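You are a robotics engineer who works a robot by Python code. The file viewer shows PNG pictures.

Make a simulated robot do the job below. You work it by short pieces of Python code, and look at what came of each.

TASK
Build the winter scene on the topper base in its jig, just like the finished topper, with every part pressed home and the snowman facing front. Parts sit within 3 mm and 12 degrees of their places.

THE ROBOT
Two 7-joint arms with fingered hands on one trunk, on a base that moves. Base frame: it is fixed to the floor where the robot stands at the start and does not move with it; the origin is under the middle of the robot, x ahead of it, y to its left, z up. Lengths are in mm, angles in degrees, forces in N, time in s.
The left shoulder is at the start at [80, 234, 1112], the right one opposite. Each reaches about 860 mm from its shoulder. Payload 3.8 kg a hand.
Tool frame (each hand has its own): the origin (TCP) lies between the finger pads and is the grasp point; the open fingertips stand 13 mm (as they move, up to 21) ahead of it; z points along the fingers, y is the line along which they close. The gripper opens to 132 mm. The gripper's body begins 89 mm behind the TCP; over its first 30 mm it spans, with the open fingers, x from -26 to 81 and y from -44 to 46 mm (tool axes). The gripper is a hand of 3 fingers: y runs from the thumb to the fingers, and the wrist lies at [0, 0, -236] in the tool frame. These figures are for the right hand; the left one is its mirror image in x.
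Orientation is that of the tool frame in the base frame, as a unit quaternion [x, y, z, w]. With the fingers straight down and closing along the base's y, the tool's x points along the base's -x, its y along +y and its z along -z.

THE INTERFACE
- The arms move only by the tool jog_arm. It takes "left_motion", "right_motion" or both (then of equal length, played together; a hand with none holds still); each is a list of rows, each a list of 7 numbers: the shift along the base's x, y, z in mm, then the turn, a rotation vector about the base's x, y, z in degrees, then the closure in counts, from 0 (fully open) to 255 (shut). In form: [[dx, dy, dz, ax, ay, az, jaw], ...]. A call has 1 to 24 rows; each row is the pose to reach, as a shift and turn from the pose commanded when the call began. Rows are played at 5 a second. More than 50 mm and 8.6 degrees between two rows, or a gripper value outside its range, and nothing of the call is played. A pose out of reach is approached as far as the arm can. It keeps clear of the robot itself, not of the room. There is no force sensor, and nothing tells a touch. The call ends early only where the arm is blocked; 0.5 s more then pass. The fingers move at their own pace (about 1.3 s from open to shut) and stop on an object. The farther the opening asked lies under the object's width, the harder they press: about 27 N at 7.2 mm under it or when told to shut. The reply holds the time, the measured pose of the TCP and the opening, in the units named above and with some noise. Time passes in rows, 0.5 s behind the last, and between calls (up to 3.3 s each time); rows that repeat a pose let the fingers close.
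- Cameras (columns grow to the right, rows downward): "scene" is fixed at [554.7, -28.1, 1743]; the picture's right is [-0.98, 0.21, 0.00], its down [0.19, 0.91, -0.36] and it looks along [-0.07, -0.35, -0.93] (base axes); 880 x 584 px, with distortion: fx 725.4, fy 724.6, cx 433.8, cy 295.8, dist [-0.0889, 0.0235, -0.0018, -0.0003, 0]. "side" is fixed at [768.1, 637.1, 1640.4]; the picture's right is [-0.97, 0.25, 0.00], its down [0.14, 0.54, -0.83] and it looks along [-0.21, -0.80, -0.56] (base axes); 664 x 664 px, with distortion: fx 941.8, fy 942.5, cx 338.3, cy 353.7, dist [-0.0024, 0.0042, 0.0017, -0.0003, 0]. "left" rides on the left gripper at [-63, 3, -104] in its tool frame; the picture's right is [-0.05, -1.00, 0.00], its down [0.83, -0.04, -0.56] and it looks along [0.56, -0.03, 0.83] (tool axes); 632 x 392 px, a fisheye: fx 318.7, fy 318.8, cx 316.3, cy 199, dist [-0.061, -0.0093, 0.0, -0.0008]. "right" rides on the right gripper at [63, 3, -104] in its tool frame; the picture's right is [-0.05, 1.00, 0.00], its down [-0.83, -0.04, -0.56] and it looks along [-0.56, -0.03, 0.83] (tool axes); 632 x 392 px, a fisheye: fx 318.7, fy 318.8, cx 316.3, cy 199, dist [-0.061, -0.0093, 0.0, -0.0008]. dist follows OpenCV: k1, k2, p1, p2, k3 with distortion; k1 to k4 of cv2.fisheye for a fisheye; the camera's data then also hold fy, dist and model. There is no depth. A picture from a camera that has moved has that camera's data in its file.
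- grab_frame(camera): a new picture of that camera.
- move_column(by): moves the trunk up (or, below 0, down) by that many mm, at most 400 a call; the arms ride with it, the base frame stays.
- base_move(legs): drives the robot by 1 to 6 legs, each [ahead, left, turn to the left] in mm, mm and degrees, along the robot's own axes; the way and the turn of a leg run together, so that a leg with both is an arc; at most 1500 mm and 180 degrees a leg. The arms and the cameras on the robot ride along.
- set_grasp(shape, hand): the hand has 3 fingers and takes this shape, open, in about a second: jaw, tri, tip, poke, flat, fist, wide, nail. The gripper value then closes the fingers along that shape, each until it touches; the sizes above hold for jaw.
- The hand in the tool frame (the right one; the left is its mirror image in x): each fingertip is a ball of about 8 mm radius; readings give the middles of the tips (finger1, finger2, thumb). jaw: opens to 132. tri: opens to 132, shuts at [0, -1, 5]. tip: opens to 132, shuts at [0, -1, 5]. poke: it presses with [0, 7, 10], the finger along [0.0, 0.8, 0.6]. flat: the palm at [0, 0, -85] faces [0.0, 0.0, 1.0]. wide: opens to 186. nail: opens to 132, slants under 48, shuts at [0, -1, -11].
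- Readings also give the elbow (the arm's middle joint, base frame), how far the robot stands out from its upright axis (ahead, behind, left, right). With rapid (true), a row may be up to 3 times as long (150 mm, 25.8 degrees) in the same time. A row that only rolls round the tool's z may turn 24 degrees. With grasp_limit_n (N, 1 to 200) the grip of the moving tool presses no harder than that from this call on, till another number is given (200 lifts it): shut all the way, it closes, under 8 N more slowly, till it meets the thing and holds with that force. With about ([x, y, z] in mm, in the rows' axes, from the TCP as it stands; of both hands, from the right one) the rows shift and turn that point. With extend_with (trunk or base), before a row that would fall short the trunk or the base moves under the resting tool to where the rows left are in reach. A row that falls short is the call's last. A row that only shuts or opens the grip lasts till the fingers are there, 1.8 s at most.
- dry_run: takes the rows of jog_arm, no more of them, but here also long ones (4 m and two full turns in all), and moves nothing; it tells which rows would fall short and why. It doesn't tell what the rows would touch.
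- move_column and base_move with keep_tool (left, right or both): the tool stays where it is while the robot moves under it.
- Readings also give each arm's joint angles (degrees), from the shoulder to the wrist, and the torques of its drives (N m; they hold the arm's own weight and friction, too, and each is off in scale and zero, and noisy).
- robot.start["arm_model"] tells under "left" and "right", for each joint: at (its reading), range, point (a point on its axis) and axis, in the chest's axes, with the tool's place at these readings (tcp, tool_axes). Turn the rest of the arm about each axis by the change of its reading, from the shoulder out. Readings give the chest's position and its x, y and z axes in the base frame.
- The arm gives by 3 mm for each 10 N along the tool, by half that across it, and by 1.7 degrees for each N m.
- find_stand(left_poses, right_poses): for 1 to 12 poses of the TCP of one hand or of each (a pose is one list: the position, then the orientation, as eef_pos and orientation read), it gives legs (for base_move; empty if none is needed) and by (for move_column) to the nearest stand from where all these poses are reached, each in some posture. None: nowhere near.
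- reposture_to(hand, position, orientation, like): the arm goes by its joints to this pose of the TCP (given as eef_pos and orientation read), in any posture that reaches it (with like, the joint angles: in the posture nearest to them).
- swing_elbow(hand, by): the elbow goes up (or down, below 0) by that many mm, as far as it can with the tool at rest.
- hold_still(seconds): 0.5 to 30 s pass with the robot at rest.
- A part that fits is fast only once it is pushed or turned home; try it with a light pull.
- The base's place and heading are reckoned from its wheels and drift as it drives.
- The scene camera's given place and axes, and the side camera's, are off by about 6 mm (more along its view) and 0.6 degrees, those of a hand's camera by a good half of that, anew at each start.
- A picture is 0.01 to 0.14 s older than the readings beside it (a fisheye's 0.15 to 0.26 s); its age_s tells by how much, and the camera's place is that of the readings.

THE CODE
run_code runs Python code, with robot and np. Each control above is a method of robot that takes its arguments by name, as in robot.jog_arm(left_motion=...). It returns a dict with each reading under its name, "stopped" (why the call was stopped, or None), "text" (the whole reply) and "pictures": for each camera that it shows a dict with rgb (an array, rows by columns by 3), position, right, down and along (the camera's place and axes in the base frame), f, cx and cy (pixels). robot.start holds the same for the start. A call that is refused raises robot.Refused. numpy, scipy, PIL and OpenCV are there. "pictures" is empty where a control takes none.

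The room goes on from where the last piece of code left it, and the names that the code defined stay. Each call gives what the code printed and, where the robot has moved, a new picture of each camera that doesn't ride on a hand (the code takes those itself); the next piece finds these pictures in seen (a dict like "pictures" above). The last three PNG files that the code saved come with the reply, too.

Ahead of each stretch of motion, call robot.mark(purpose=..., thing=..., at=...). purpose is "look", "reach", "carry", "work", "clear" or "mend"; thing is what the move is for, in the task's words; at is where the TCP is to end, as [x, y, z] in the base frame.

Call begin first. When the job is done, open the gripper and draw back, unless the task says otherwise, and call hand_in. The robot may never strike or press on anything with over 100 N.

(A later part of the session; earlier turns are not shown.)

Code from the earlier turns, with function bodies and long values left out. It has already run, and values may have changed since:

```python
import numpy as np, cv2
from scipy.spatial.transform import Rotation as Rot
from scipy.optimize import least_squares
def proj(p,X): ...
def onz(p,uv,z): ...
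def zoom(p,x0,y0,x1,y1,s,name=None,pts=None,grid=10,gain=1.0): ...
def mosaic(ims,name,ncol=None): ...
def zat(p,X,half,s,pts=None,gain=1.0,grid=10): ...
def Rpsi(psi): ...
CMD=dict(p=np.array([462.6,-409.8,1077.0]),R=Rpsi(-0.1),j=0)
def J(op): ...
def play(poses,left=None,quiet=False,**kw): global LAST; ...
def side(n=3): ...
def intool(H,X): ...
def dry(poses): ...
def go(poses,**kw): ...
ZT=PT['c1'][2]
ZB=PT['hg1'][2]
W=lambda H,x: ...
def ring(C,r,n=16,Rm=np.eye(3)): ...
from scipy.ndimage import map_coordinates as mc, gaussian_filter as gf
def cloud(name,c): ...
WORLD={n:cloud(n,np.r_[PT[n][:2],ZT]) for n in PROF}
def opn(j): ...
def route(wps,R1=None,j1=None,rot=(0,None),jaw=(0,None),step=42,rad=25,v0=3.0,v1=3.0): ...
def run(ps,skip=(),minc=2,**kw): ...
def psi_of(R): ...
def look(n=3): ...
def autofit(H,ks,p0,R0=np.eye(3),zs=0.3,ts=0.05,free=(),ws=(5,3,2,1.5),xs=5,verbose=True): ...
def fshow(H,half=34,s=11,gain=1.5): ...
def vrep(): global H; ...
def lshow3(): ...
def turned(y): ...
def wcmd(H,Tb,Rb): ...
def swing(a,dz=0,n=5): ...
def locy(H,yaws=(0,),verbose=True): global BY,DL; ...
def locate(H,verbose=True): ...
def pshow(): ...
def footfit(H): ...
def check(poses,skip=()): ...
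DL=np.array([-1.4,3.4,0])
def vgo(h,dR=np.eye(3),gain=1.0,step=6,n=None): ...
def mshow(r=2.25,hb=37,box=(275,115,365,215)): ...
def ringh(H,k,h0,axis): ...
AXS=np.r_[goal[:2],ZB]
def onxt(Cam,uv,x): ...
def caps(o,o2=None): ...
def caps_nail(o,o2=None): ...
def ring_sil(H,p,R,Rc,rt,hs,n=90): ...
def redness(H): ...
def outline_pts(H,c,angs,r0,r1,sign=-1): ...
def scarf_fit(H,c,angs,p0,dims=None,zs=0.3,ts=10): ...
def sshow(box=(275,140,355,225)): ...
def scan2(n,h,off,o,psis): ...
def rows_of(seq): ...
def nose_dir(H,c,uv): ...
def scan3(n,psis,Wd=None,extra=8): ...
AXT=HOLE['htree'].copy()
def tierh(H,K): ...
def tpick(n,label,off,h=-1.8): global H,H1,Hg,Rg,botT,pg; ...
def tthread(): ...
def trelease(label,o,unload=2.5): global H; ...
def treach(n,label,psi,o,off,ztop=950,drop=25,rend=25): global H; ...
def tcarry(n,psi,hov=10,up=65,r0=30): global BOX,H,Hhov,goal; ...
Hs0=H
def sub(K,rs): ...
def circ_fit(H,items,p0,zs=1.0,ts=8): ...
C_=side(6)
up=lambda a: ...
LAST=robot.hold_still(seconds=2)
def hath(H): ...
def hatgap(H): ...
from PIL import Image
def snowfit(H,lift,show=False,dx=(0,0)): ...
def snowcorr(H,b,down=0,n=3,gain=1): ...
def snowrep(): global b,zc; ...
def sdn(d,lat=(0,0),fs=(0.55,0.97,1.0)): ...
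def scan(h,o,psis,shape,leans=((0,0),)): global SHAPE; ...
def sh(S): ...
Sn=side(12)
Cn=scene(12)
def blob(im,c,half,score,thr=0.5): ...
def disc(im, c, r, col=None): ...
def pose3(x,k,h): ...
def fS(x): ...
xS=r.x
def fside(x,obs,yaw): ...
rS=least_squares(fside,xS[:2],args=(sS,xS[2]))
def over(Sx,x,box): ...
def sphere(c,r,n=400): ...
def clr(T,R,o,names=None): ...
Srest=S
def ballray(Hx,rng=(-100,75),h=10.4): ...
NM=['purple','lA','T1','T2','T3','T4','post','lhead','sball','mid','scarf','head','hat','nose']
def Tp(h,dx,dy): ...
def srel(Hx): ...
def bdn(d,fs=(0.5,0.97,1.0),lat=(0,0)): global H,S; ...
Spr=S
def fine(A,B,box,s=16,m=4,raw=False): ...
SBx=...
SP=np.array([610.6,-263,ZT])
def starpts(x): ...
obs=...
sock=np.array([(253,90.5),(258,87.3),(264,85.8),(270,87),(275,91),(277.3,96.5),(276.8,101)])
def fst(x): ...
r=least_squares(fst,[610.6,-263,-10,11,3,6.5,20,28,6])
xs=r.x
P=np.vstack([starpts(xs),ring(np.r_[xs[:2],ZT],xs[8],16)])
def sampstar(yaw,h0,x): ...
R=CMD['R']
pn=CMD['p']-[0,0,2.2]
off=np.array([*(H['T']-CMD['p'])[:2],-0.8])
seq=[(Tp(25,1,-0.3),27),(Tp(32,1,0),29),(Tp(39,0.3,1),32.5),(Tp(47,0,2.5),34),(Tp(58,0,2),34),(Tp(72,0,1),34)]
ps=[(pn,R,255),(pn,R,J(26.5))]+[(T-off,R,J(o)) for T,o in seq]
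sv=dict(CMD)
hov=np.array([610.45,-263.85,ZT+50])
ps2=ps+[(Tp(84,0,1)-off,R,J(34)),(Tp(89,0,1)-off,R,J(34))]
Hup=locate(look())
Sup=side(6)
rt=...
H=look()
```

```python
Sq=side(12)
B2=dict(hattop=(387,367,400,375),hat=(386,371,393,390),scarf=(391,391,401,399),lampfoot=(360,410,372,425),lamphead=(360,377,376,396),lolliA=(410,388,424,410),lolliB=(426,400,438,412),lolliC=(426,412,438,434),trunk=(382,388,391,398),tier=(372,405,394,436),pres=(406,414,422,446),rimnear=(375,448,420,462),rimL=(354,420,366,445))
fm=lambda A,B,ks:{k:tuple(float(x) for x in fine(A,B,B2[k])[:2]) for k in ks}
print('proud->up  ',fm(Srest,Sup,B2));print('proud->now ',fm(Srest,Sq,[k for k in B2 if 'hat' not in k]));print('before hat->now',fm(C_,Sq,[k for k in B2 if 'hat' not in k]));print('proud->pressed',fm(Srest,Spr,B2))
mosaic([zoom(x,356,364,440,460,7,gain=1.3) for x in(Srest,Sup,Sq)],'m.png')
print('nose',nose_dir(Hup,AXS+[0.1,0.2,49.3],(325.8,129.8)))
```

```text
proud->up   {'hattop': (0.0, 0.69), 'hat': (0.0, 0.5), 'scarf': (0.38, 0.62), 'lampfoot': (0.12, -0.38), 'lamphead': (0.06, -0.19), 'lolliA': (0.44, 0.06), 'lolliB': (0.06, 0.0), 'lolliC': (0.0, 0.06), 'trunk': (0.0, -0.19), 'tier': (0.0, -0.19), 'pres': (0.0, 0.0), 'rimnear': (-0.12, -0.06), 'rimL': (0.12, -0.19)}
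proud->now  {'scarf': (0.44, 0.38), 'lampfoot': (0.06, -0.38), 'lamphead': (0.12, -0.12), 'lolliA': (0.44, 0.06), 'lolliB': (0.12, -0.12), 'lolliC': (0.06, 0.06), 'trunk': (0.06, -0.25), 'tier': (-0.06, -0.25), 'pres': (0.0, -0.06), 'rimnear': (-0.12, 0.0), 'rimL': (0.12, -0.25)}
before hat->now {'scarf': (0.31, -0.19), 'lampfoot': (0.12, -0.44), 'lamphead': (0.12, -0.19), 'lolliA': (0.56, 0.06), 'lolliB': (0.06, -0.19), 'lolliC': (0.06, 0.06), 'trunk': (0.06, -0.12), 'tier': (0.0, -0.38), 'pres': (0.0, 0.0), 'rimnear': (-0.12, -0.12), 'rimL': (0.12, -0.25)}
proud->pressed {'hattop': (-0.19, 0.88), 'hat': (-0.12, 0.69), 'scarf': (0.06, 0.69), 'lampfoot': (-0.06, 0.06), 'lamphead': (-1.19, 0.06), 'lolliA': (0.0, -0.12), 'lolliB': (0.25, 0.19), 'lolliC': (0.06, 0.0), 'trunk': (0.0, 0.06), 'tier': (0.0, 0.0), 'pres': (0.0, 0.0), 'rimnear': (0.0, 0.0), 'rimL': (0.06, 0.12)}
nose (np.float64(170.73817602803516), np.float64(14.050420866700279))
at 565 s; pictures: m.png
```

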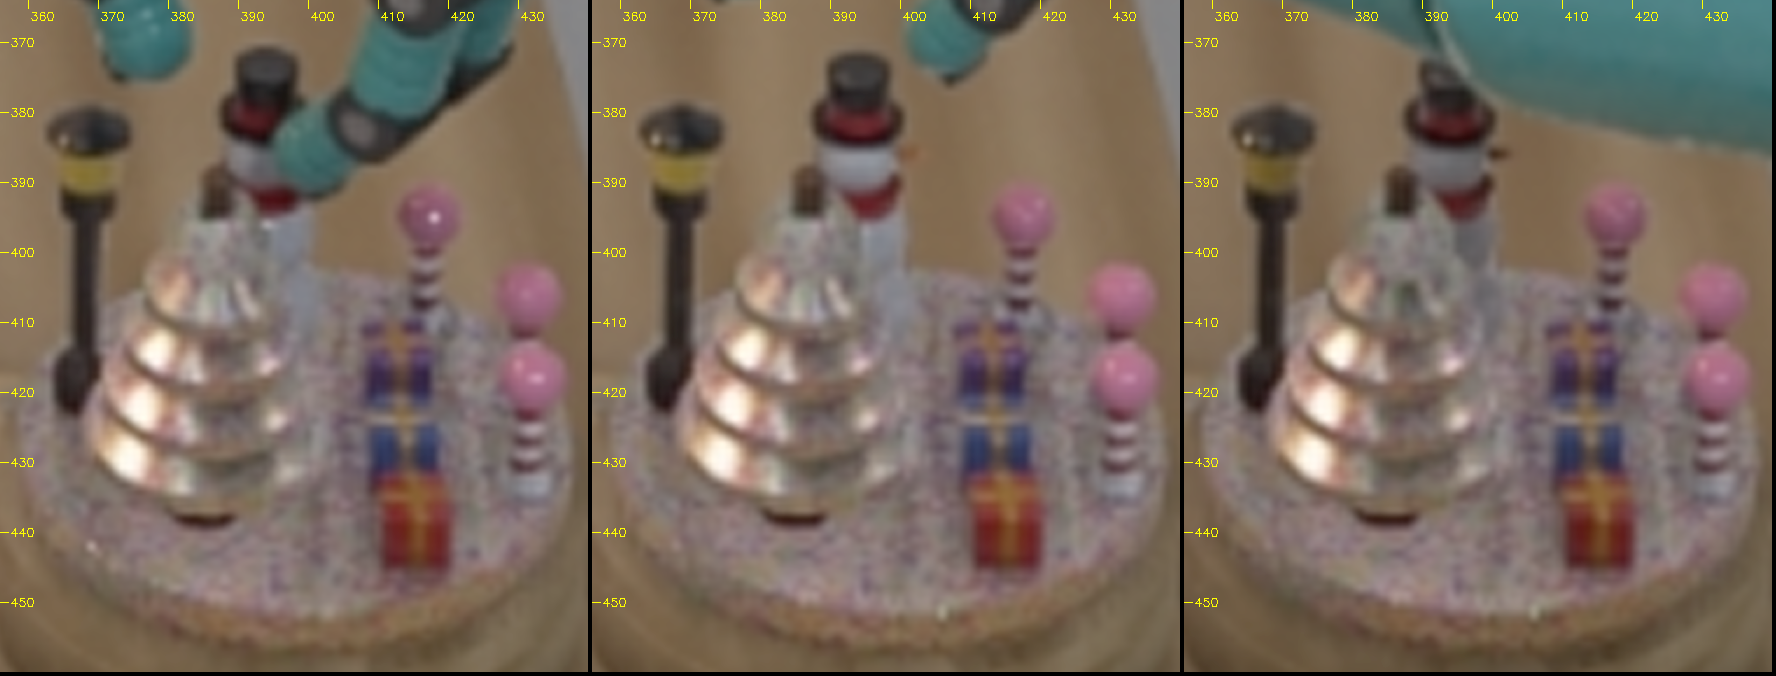

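```python
H=look(8);Hst=H
Image.fromarray(zat(H,SP+[0,0,14],30,16,gain=1.3)).save('a.png')
def edges(Hx,pts,n,w=2.5):
    im=cv2.GaussianBlur(np.log(Hx['rgb'].astype(np.float32)+12),(0,0),0.5);s=np.arange(-w,w+.01,.1);out=[]
    for p in pts:
        Q=np.array(p)+s[:,None]*np.array(n);pr=np.stack([mc(im[...,c],[Q[:,1],Q[:,0]],order=3,prefilter=False) for c in range(3)],-1);g=np.gradient(pr,axis=0);g=np.sqrt(g.mean(-1)**2+2*((g-g.mean(-1,keepdims=True))**2).sum(-1));out.append(Q[g.argmax()])
    return np.array(out).round(2)
print(edges(H,[(306.5,154),(307,160),(307.5,165),(307.7,171)],(1,0)),edges(H,[(318.5,155),(318.7,160),(319,165),(319.5,171)],(1,0)))
print(edges(H,[(311,136),(311,150.5),(313,161.3),(313,174.3),(313,128.7)],(0,1)))
```

```text
[[307.6 154. ]
 [307.6 160. ]
 [308.  165. ]
 [309.1 171. ]] [[317.6 155. ]
 [317.6 160. ]
 [318.9 165. ]
 [319.3 171. ]]
[[311.  136.6]
 [311.  150.4]
 [313.  161.4]
 [313.  173.4]
 [313.  129.3]]
at 565 s; pictures: a.png
```

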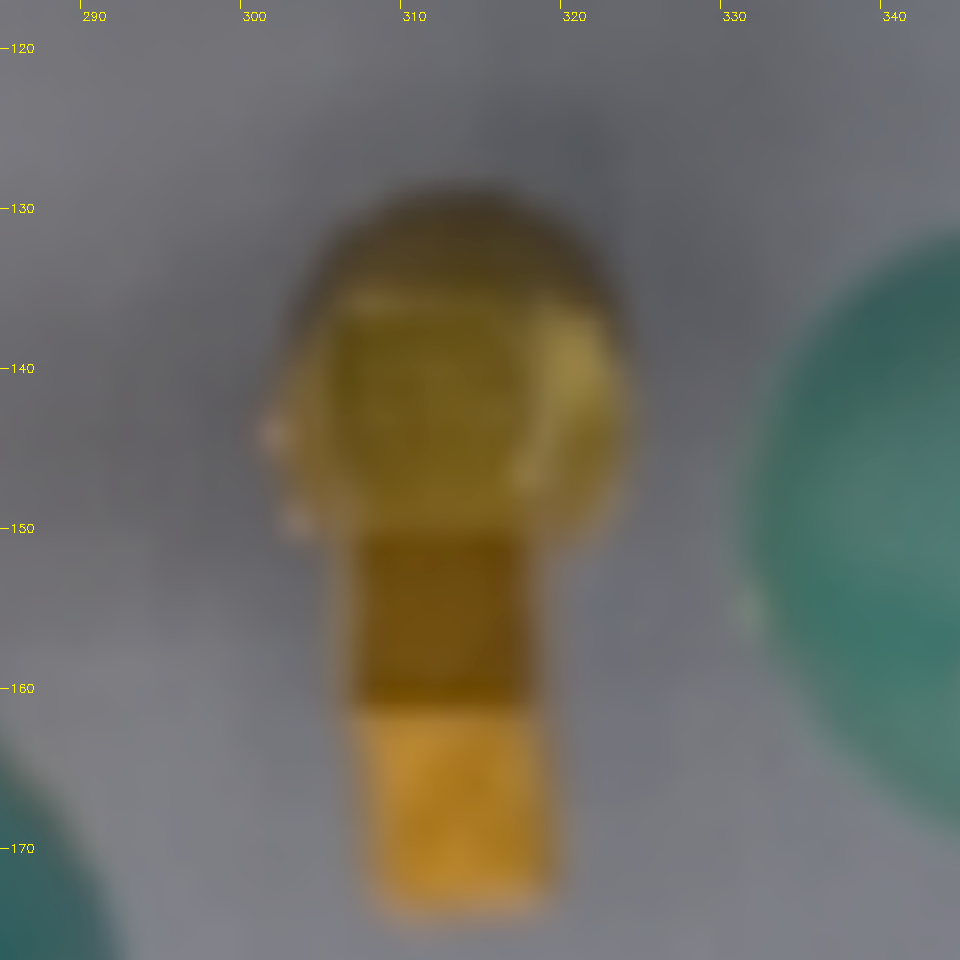

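```python
obs2={0:(305.6,136.5),1:(317.2,136.2),2:(318.0,150.2),3:(306.6,150.6),6:(319.9,173.6),7:(308.4,174.1),8:(307.0,161.6),9:(318.4,161.3)}
sock2=np.array([(304.2,135),(306.3,131.8),(309.5,129.8),(313.3,128.9),(317.5,129.8),(321,132.3),(323.2,135.5)])
def fst2(x):
    y=x[:9].copy();r=fst(y)[:-1];y[:2]=x[9:11];y[2]=x[11];P=proj(Hst,starpts(y));r1=np.concatenate([P[k]-v for k,v in obs2.items()])
    Q=onz(Hst,sock2,ZT+0.3);r2=(np.linalg.norm(Q[:,:2]-y[:2],axis=1)-x[8])*2
    return np.r_[r,r1,r2,(x[11]-x[2])*1.0]
r=least_squares(fst2,np.r_[xs,xs[:3]]);x2=r.x;print(x2.round(2),r.fun.round(1))
xs2=x2[:9].copy();xs2[:2]=x2[9:11];xs2[2]=x2[11]
print(H['T'],CMD['p'],psi_of(H['R']),intool(H,np.r_[xs2[:2],ZT+21]))
```

```text
[ 610.48 -263.93   -3.1     9.88    3.21    5.13   21.29   27.54    5.62
  612.08 -263.94   -2.96] [-0.   0.6 -1.1  0.7  0.9 -0.3  0.4 -0.2 -0.4 -0.7  1.6 -1.  -0.4  0.5
 -0.8  0.4  0.3 -0.5 -0.  -0.4  0.5  0.   0.2  0.4  0.5  0.4 -0.1  0.3
  0.3 -0.   0.  -0.1 -0.7  0.3 -0.6 -0.5  0.5  0.4  0.5 -0.1  0.6 -0.1
  0.4 -0.6 -0.3 -0.2  0.  -0.1 -0.4 -0.4  0.1]
[ 610.91346689 -263.41000787  864.18205889] [ 610.45       -263.85        864.50379468] -3 [[-1.27196516 -0.40690974 28.57563856]]
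at 565 s; pictures: none, as the robot has not moved
```

```python
Rs=Rpsi(-3.2)@Rot.from_rotvec(np.radians([-3,0,0])).as_matrix()
cs=np.r_[xs2[:2],ZT+21.3];Tg=cs-Rs@[0,-0.4,4.5];pc=CMD['p']+(Tg-H['T']);print(pc)
p0=CMD['p'].copy();R0=CMD['R'];rv=Rot.from_matrix(Rs@R0.T).as_rotvec()
ps=[(p0+(pc-p0)*[g,g,f],Rot.from_rotvec(rv*g).as_matrix()@R0,J(15-3.2*f)) for f,g in((0.2,0.5),(0.55,0.9),(0.85,1),(0.99,1),(1,1))]
go(ps,quiet=True);H=look(6);print(H['T']-Tg,LAST['right_fingertips'])
P=np.vstack([starpts(xs2),ring(np.r_[xs2[:2],ZT],xs2[8],16)])
Image.fromarray(zat(H,SP+[0,0,14],44,11,pts=P,gain=1.3)).save('a.png')
```

```text
[ 611.62089253 -264.21900935  840.74029776]
[-0.25061013  0.44099719  0.1321491 ] [[11.7, 14.7, 4.8], [-12.0, 14.0, 6.6], [-0.1, -15.3, 3.9]]
at 566 s; pictures: scene, side, a.png
```

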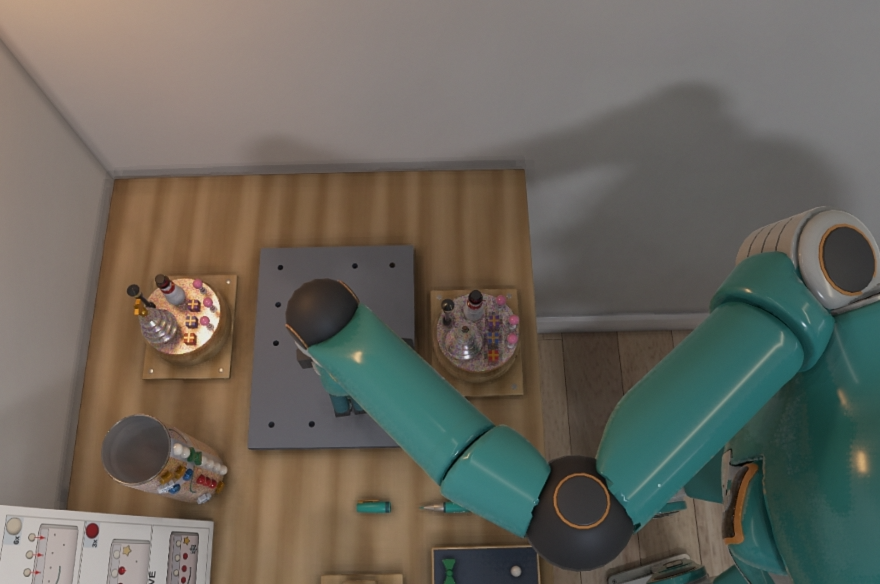

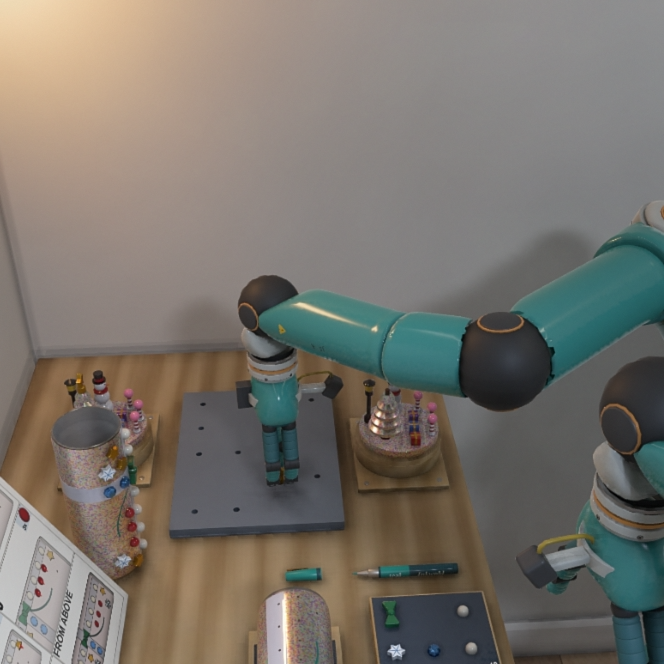

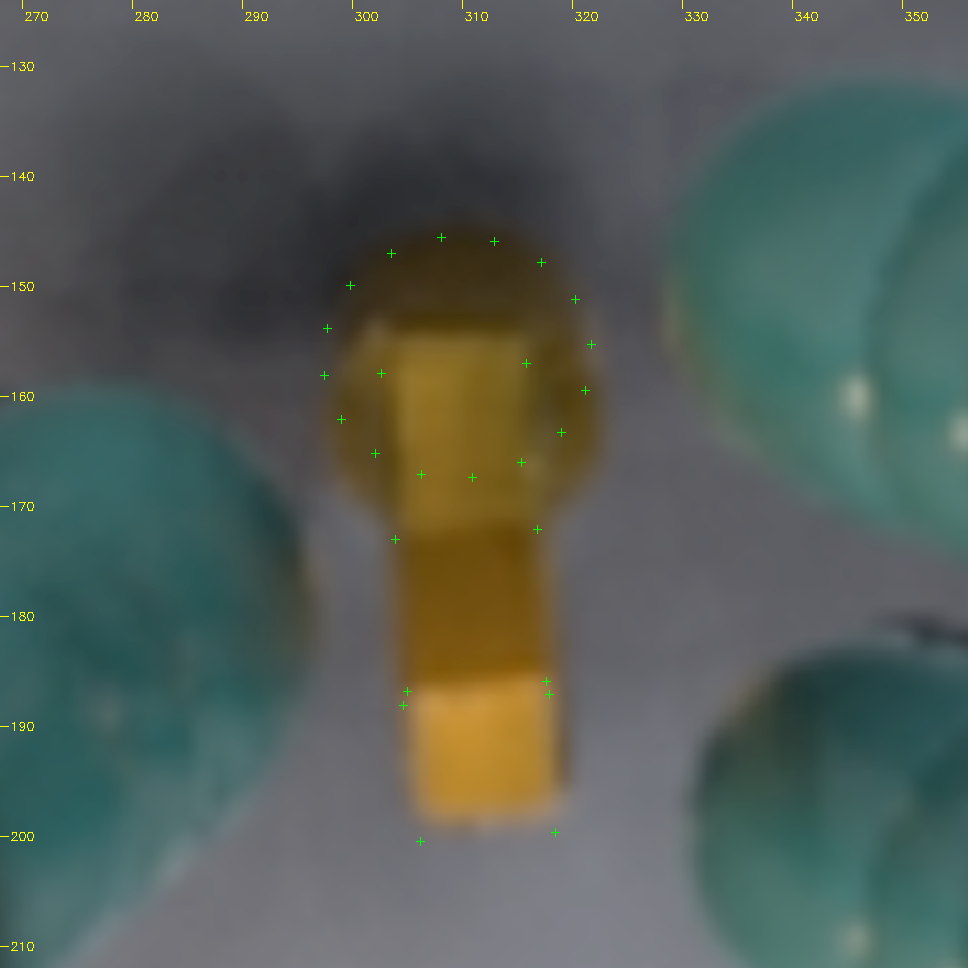

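```python
Hs1=H
obs3={0:(303.6,154.7),1:(316.0,154.2),2:(317.2,171.5),3:(304.1,172.4),6:(319.0,197.8),7:(305.9,198.9),8:(304.7,186.6),9:(317.9,185.5)}
def f3(x):
    y=xs2.copy();y[:3]=x[:3];y[3]=x[4];y[4]=x[5];y[7]=x[6];y[5]=x[7];P=starpts(y)+[0,0,x[3]]
    A=proj(Hst,P);B=proj(Hs1,P)
    return np.r_[np.concatenate([A[k]-v for k,v in obs2.items()]),np.concatenate([B[k]-v for k,v in obs3.items()]),(x[4]-9.88)*2]
r=least_squares(f3,np.r_[xs2[:3],0,9.88,3.2,27.5,5.1]);x3=r.x;print(x3.round(2),r.fun.round(1))
print('arm centre in tool',intool(Hs1,np.r_[x3[:2],ZT+21.3+x3[3]]))
for nm,t in zip('f1 f2 th'.split(),[(12,14.3,5.2),(-12,14.3,5.2),(0,-15.2,3.9)]):print(nm,proj(Hs1,W(Hs1,np.array(t))).round(1),(W(Hs1,np.array(t))[2]-ZT).round(1))
```

```text
[ 613.84 -264.06   -3.18   -4.67   10.29    2.62   28.13    5.39] [ 0.6 -0.8  0.5 -1.   0.5 -0.3  0.6 -0.2 -0.2 -0.2  0.5 -0.2  0.1  0.1
  0.3 -0.1 -1.1  1.2 -0.1  0.8 -0.3  0.2 -0.3  0.2 -0.6  0.1  0.  -0.2
 -0.2 -0.1  0.1  0.1  0.8]
arm centre in tool [[-2.08019701 -1.05169538  9.26388611]]
f1 [[348.3 149.7]] 21.5
f2 [[348.2 201.4]] 21.4
th [[275.1 181.4]] 21.3
at 566 s; pictures: none, as the robot has not moved
```

```python
p=CMD['p']+[0,0,-0.7];R=CMD['R']
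play([(p,R,CMD['j']),(p,R,J(1.0)),(p,R,J(1.0))],grasp_limit_n=3);Hs2=look(4)
Image.fromarray(zat(Hs2,SP+[0,0,14],44,11,gain=1.3)).save('a.png')
```

```text
t 567.5 stop None pos [613.7, -253.1, 840.8] err [ 2.1 11.1  0.8] rot [-0.47  0.33 -0.  ] open 1.8
   tips [[12.0, 10.1, 5.0], [-12.1, 7.7, 6.0], [-0.2, -9.9, 4.0]] elbow [427.2, -30.5, 1122.9] q [125.9, -10.1, 118.1, 94.0, 89.5, 83.0, 36.2] tau [16.51, 4.49, -6.65, 1.17, 0.1, 0.01, -0.09]
at 567 s; pictures: scene, side, a.png
```

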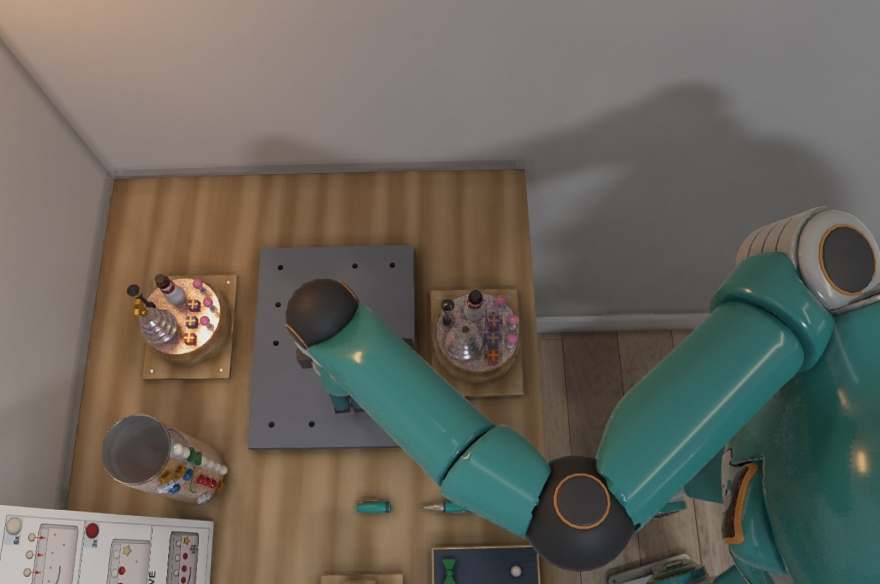

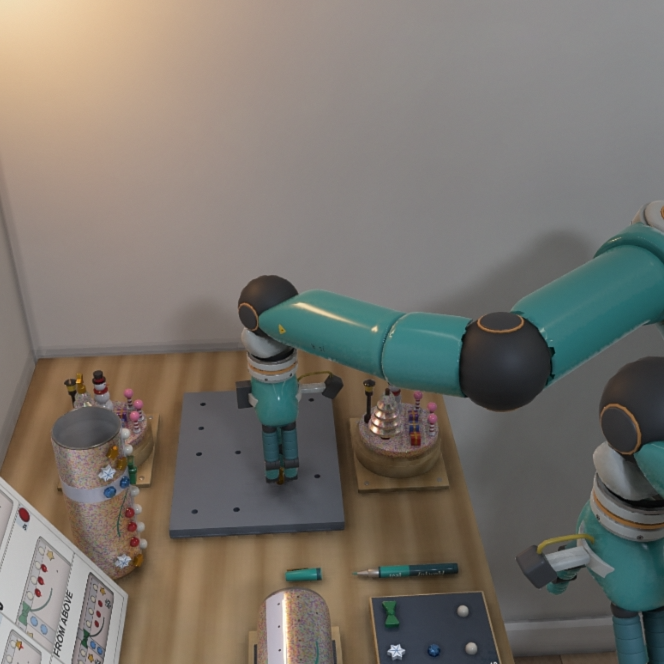

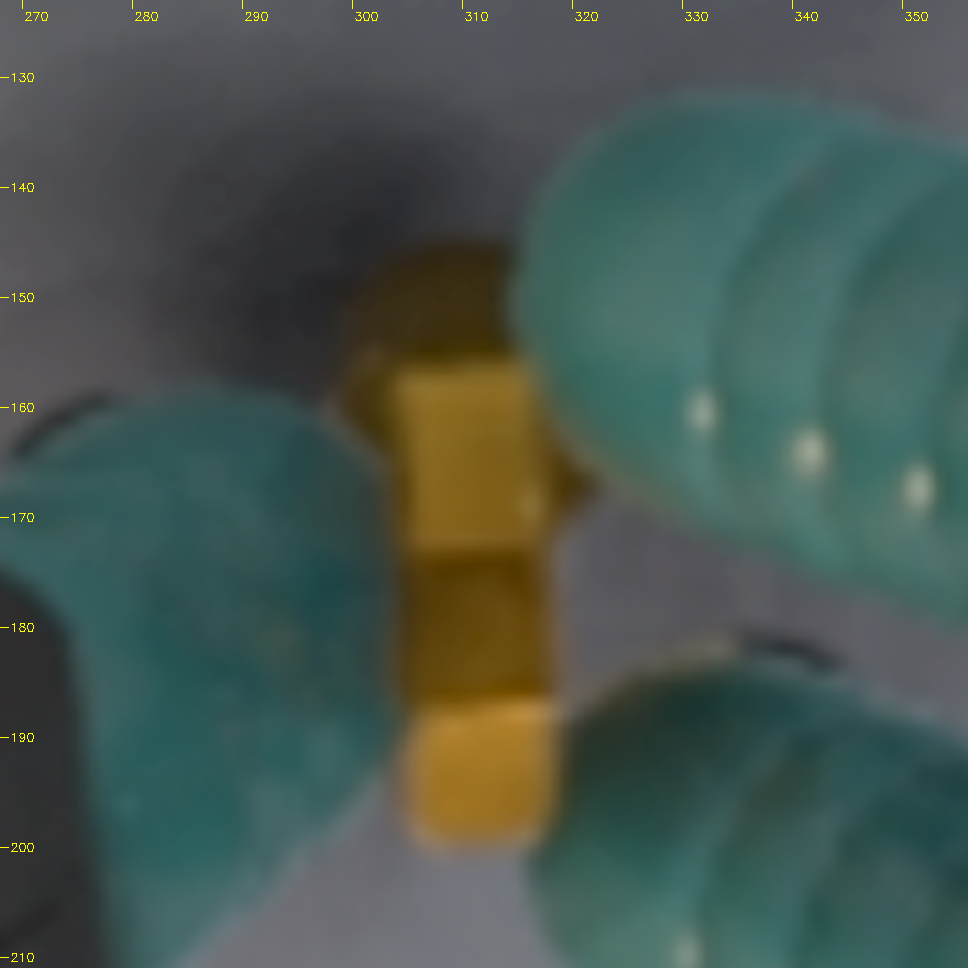

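```python
robot.mark(purpose="carry",thing="star",at=(AXT-DL+[0,0,70.9+26]).round(1).tolist())
p=CMD['p'].copy();play([(p+[0,0,d],CMD['R'],CMD['j']) for d in(3,9,14.5,15)]);Hs3=look(6)
print([fine(Hs2,Hs3,bx,m=5) for bx in[(301,142,314,158),(304,165,317,178),(306,182,318,203),(316,135,345,170)]])
Image.fromarray(zoom(Hs3,268,124,356,212,11,gain=1.3)).save('a.png')
```

```text
t 568.8 stop None pos [613.0, -254.2, 854.4] err [ 1.4 10.  -0.6] rot [-0.01  0.2  -0.01] open 1.7
   tips [[12.0, 10.1, 5.0], [-12.1, 7.7, 6.0], [-0.2, -9.9, 4.0]] elbow [427.7, -34.7, 1127.1] q [127.1, -9.7, 117.4, 94.3, 88.6, 84.5, 35.9] tau [17.74, 3.49, -6.33, 0.93, 0.07, 0.01, -0.04]
[(np.float64(0.69), np.float64(0.25), 0.85), (np.float64(1.06), np.float64(-0.12), 0.85), (np.float64(0.44), np.float64(0.0), 0.95), (np.float64(0.69), np.float64(-0.25), 0.82)]
at 569 s; pictures: scene, side, a.png
```

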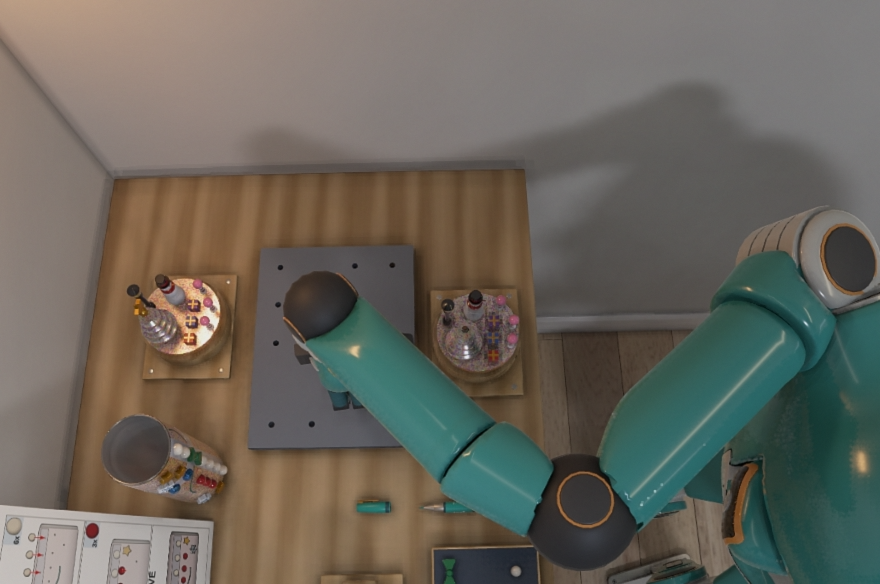

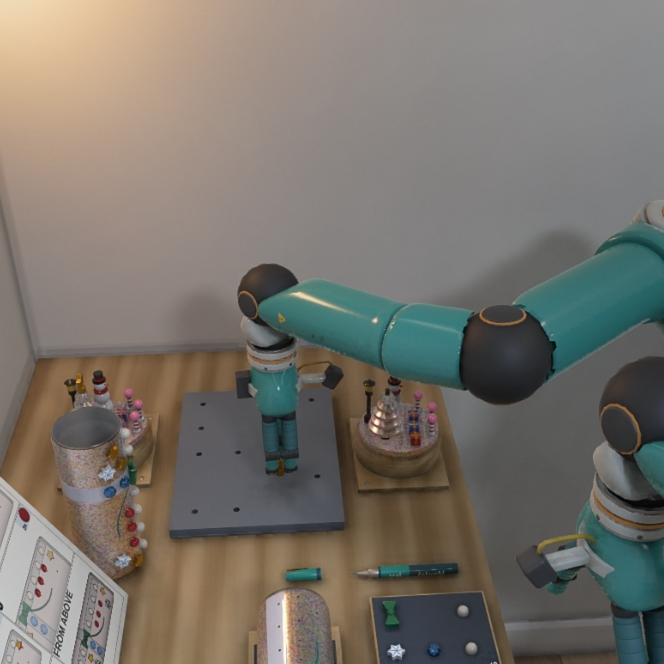

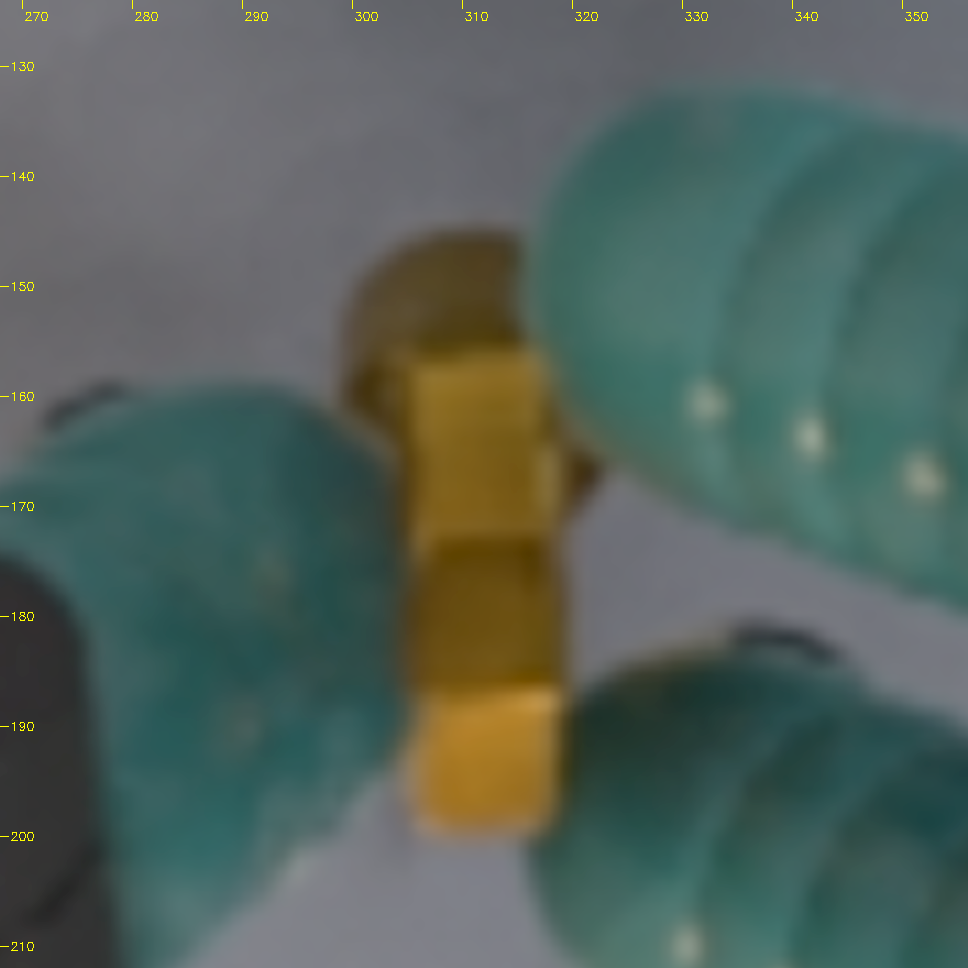

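```python
o4={0:(305.2,156.3),1:(317.7,155.9),2:(319.0,172.6),3:(305.7,173.0),6:(318.0,199.0),7:(305.8,199.4),8:(305.5,186.8),9:(318.8,186.4)}
y0=xs2.copy();y0[:3]=0;y0[3]=10.0;y0[4]=2.9;y0[5]=5.2;y0[6]=21.0;y0[7]=27.6;SM=starpts(y0)-[0,0,ZT]
def starfit(Hx,o4,zb,show=True):
    pb,Rb,_=autofit(Hx,[['c',5.65,0.3,[(-85,20)],(1,1,1)]],W(Hx,np.array([0,-1.7,zb])),zs=0.01,ws=(3,2,1.5),verbose=False)
    ps0=psi_of(Hx['R'])
    def f(x):
        Rm=Rot.from_euler('z',ps0+x[0],degrees=True).as_matrix()@Rot.from_rotvec(np.radians([x[1],x[2],0])).as_matrix();P=proj(Hx,pb+SM@Rm.T)
        return np.concatenate([P[k]-v for k,v in o4.items()])
    r=least_squares(f,[0,0,0]);print('bottom in tool',intool(Hx,pb).round(2),'yaw rel, tilts',r.x.round(2),'res',np.abs(r.fun).max().round(2));return pb,r.x
pb,xr=starfit(Hs3,o4,25.3)
pb1,xr1=starfit(Hs1,obs3,26.0)
```

```text
bottom in tool [[ 0.19 -1.06 25.33]] yaw rel, tilts [-3.    1.03 -0.1 ] res 0.76
bottom in tool [[ 0.19 -1.4  26.01]] yaw rel, tilts [-0.42  0.76 -0.26] res 0.81
at 569 s; pictures: none, as the robot has not moved
```

```python
botT=intool(Hs3,pb)[0];Rt=Rpsi(80.2)@Rot.from_rotvec(np.radians([-3,0,0])).as_matrix()
goal=AXT+[-0.25,-0.15,78.5];pe=goal+[0,0,9.5]-Rt@botT-[-0.7,3.6,0];print(pe)
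del WORLD['star']
rt=route([[CMD['p'][0]-12,CMD['p'][1]-2,925],[545,-274,978],[pe[0]+6,pe[1],976],pe],Rt,None,rot=(10,12),rad=40,step=34,v0=4,v1=3)
rt.append((pe-[0,0,0.1],Rt,CMD['j']))
print([ (round(q[0][0]),round(q[0][2]-25.4-ZB)) for q in rt])
run(rt);H=locate(look(6));Hhov=H;BOX=[(299,141,315,160),(304,165,320,202)]
print([fine(Hs3,H,bx,m=5) for bx in[(301,142,314,158),(304,165,317,178),(306,182,318,203)]],W(H,botT)-goal)
S=side();mosaic([zoom(H,255,95,375,215,7,pts=proj(H,ring(goal,2.6,10)),gain=1.3),zat(S,AXT+[0,0,80],38,11,gain=1.3)],'m.png')
```

```text
[ 463.95504634 -281.34115202  961.4117668 ]
[(610, -11), (608, 2), (605, 22), (598, 41), (589, 57), (578, 72), (566, 84), (551, 94), (535, 100), (516, 103), (496, 103), (476, 100), (466, 94), (464, 88), (464, 88)]
clear (21.4, 'trunk') rows 15
t 572.0 stop None pos [465.1, -271.1, 962.1] err [ 1.1 10.2  0.8] rot [-0.1  -0.06 -0.1 ] open 1.7
   tips [[12.0, 10.1, 5.0], [-12.1, 7.7, 6.0], [-0.2, -9.9, 4.0]] elbow [376.2, 8.8, 1221.3] q [147.4, -14.1, 117.0, 124.2, 70.0, 85.0, -65.2] tau [13.38, 2.74, -5.79, -0.25, -0.01, -0.06, 0.02]
locate [ 0.78  0.26 -0.42  0.   -0.04  0.09] px 12303 ncc 0.81
base yaw -1.79
[(np.float64(0.88), np.float64(-5.0), 0.36), (np.float64(1.38), np.float64(-2.62), 0.36), (np.float64(0.56), np.float64(0.19), 0.57)] [-0.75294476  0.94448696  9.6735225 ]
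at 572 s; pictures: scene, side, m.png
```

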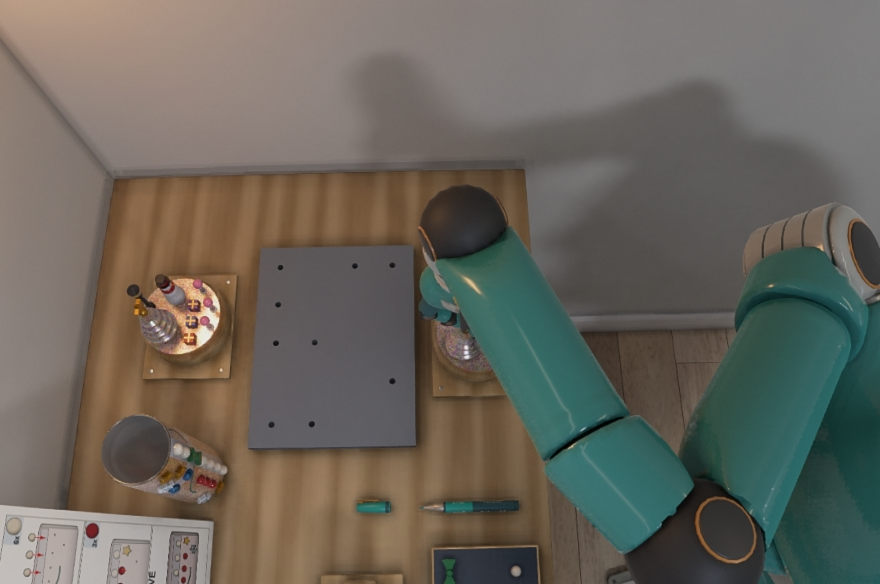

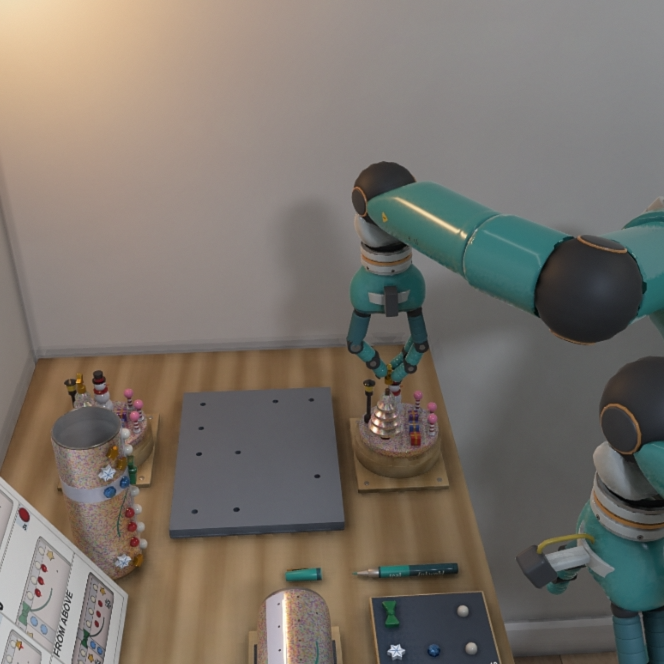

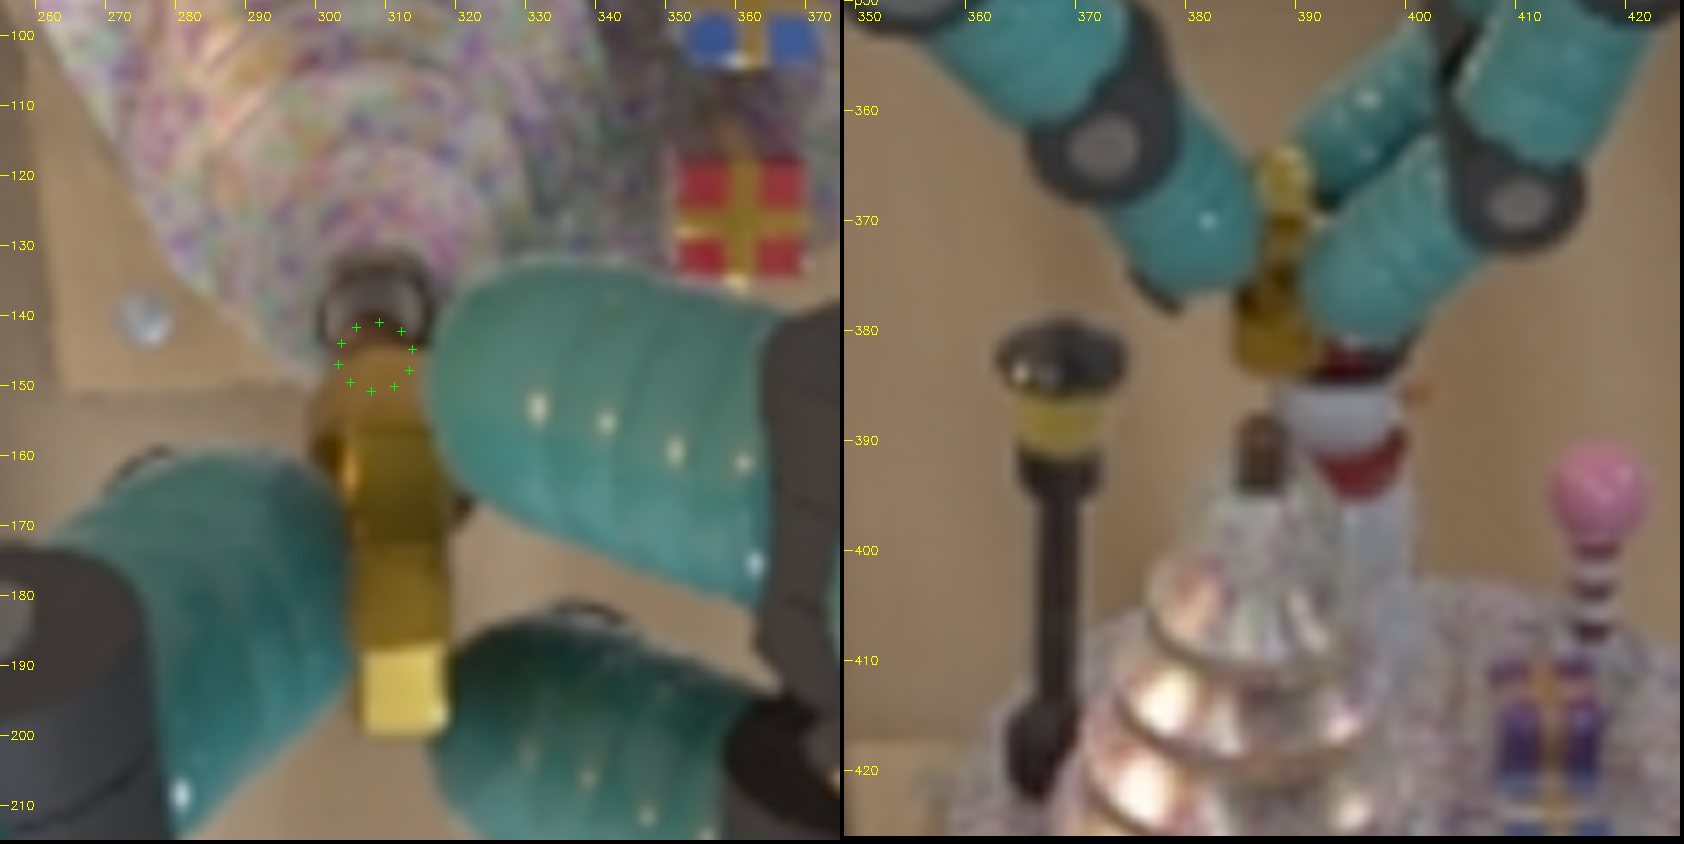

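```python
H=locate(look(10));Hhov=H
pb,Rb,_=autofit(H,[['c',5.65,0.3,[(-85,20)]]],W(H,botT),zs=0.01,ws=(2,1.5),verbose=True);a=fshow(H,24,12,1.4)
ph,_,K=autofit(H,[['c',3.8,70.9,[(-110,110)],(1,1,1)]],AXT,zs=0.01,ws=(3,2,1.5),free=[(0,'r')]);a+=fshow(H,24,12,1.4)[1:]
print(ph-AXT,goal-AXT,pb-goal)
mosaic(a,'m.png')
for k in['Hd9','Hd8','Hup']:
    Hx=globals()[k];Image.fromarray(zat(Hx,goal,20,12,pts=ring(goal,2.5,10),gain=1.3)).save('b.png') if k=='Hup' else None
```

```text
locate [ 0.64  0.16 -0.19  0.03 -0.12  0.06] px 12352 ncc 0.81
base yaw -1.76
base [ 461.92 -277.32  936.46] axis [-0. -0.  1.] rms 0.3  tool [ 0.51 -0.92 25.34]
base [ 462.67 -277.74  848.06] axis [-0.  0.  1.] rms 0.58 [(np.float64(4.46), 70.9)] tool [  0.75  -6.16 113.59]
[-5.33626257e-01 -3.88927586e-03  1.83158238e-06] [-0.25 -0.15 78.5 ] [-1.03635906  0.55768925  9.90533453]
at 572 s; pictures: m.png, b.png
```

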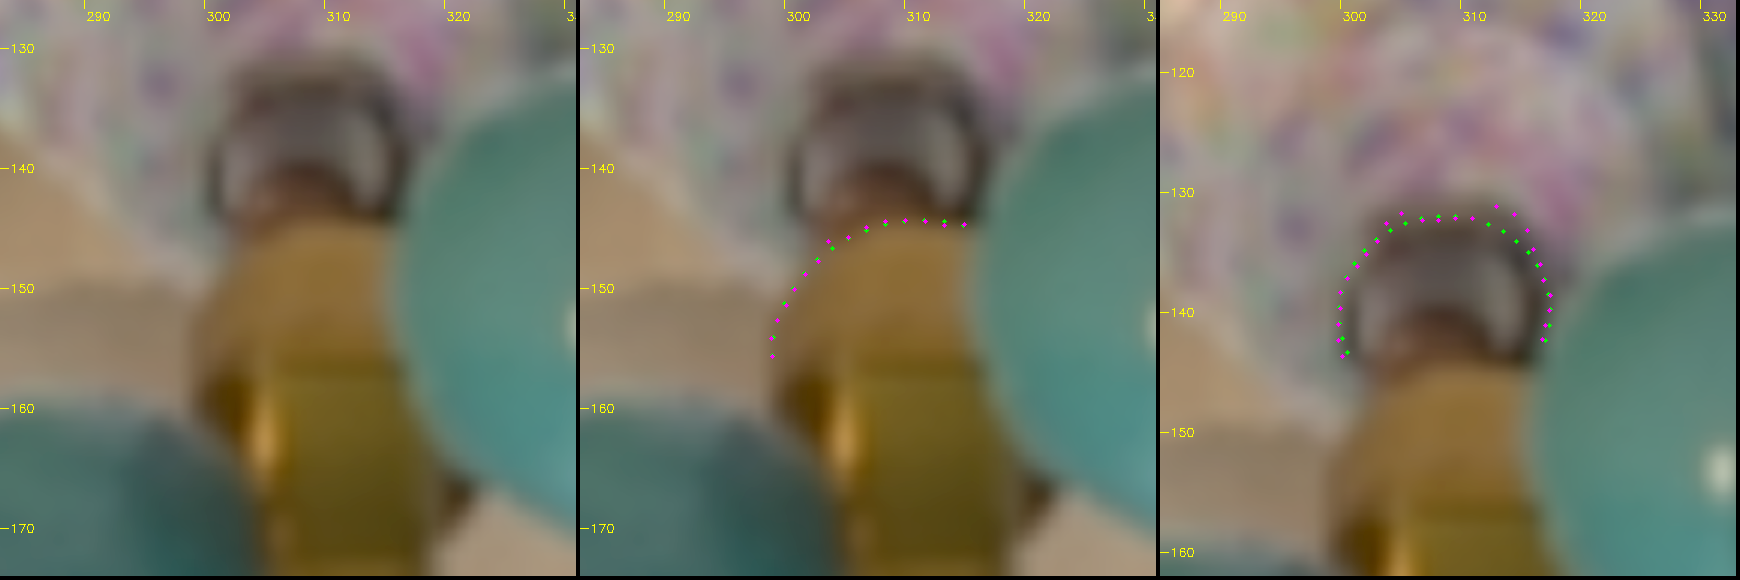

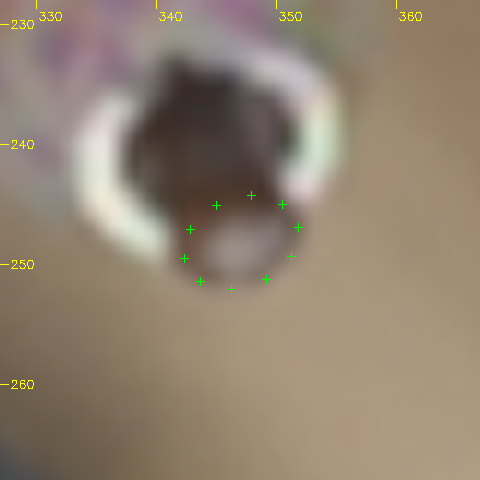

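```python
botT=np.array([0.4,-1.0,25.34]);goal=AXT+[-0.3,-0.12,78.5];BOX=[(297,150,306,162),(305,165,319,202)]
vgo(2.0);S=side()
mosaic([zoom(H,280,120,345,185,10,pts=proj(H,ring(goal,2.6,10)),gain=1.3),zat(S,AXT+[0,0,80],22,15,gain=1.3)],'m.png')
```

```text
err [ 0.28 -0.51  3.54] slip [(0.0, 0.125), (0.0, 0.0)] tau [13.18 -5.18] lag [-1.3  4.   2.2] rawz lag 1.2
at 573 s; pictures: scene, side, m.png
```

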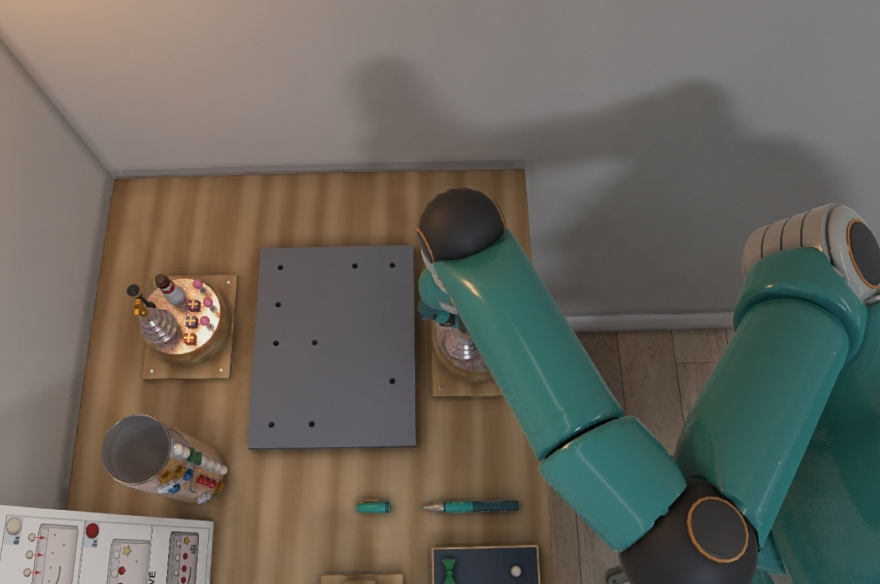

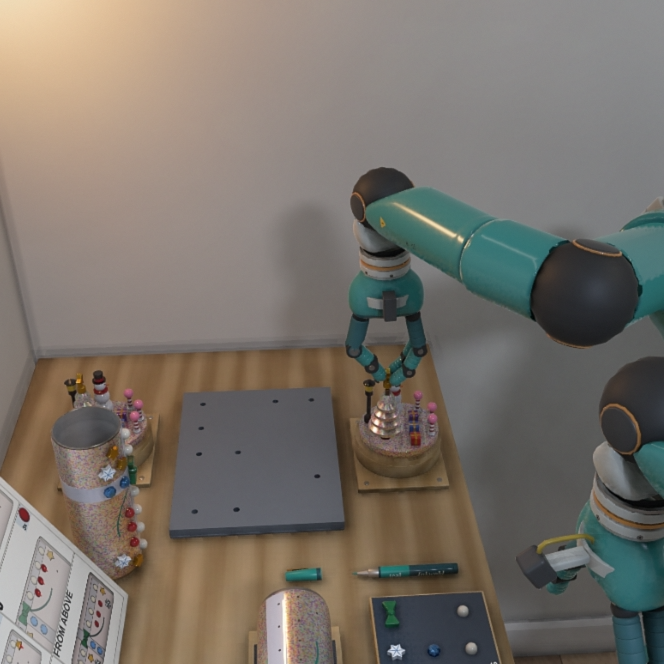

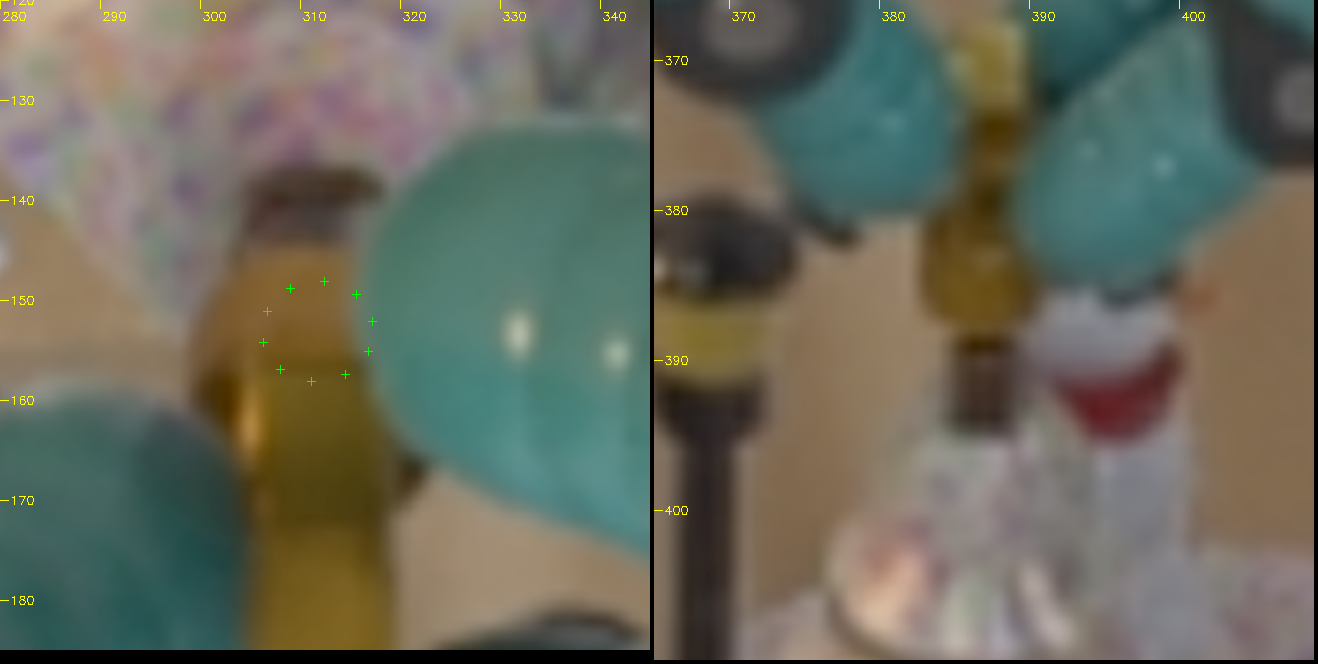

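```python
def tdn(d,lat=(0,0),fs=(0.55,0.97,1.0),pic=True):
    global S
    p0=CMD['p'].copy();play([(p0+np.r_[np.array(lat)*min(1,f*2),-d*f],CMD['R'],CMD['j']) for f in fs],quiet=True);vrep();S=side(5)
    print(LAST['right_fingertips'],CMD['p'].round(1),'yaw',round(H['yaw'],2),'side',{k:tuple(float(x) for x in fine(Sq,S,bx)[:2]) for k,bx in dict(T45=(376,396,396,412),T123=(372,412,394,436),lampfoot=(360,410,372,425),lolliA=(410,392,424,410),pres=(406,414,422,446)).items()})
    if pic: mosaic([zoom(H,280,120,345,210,7,gain=1.3),zat(S,AXT+[0,0,80],22,15,gain=1.3)],'m.png')
tdn(3.6,(-0.2,0.25))
```

```text
err [-0.14  0.33 -2.09] slip [(0.0, -0.125), (0.0, 0.0)] tau [12.92 -5.64] lag [-1.5  4.6  0.1] rawz lag -0.1
[[12.0, 10.1, 5.0], [-12.1, 7.7, 6.0], [-0.2, -9.9, 4.0]] [ 464.6 -281.7  949.7] yaw -1.74 side {'T45': (0.06, 0.0), 'T123': (0.06, 0.06), 'lampfoot': (0.0, 0.06), 'lolliA': (0.0, 0.0), 'pres': (0.0, 0.0)}
at 574 s; pictures: scene, side, m.png
```

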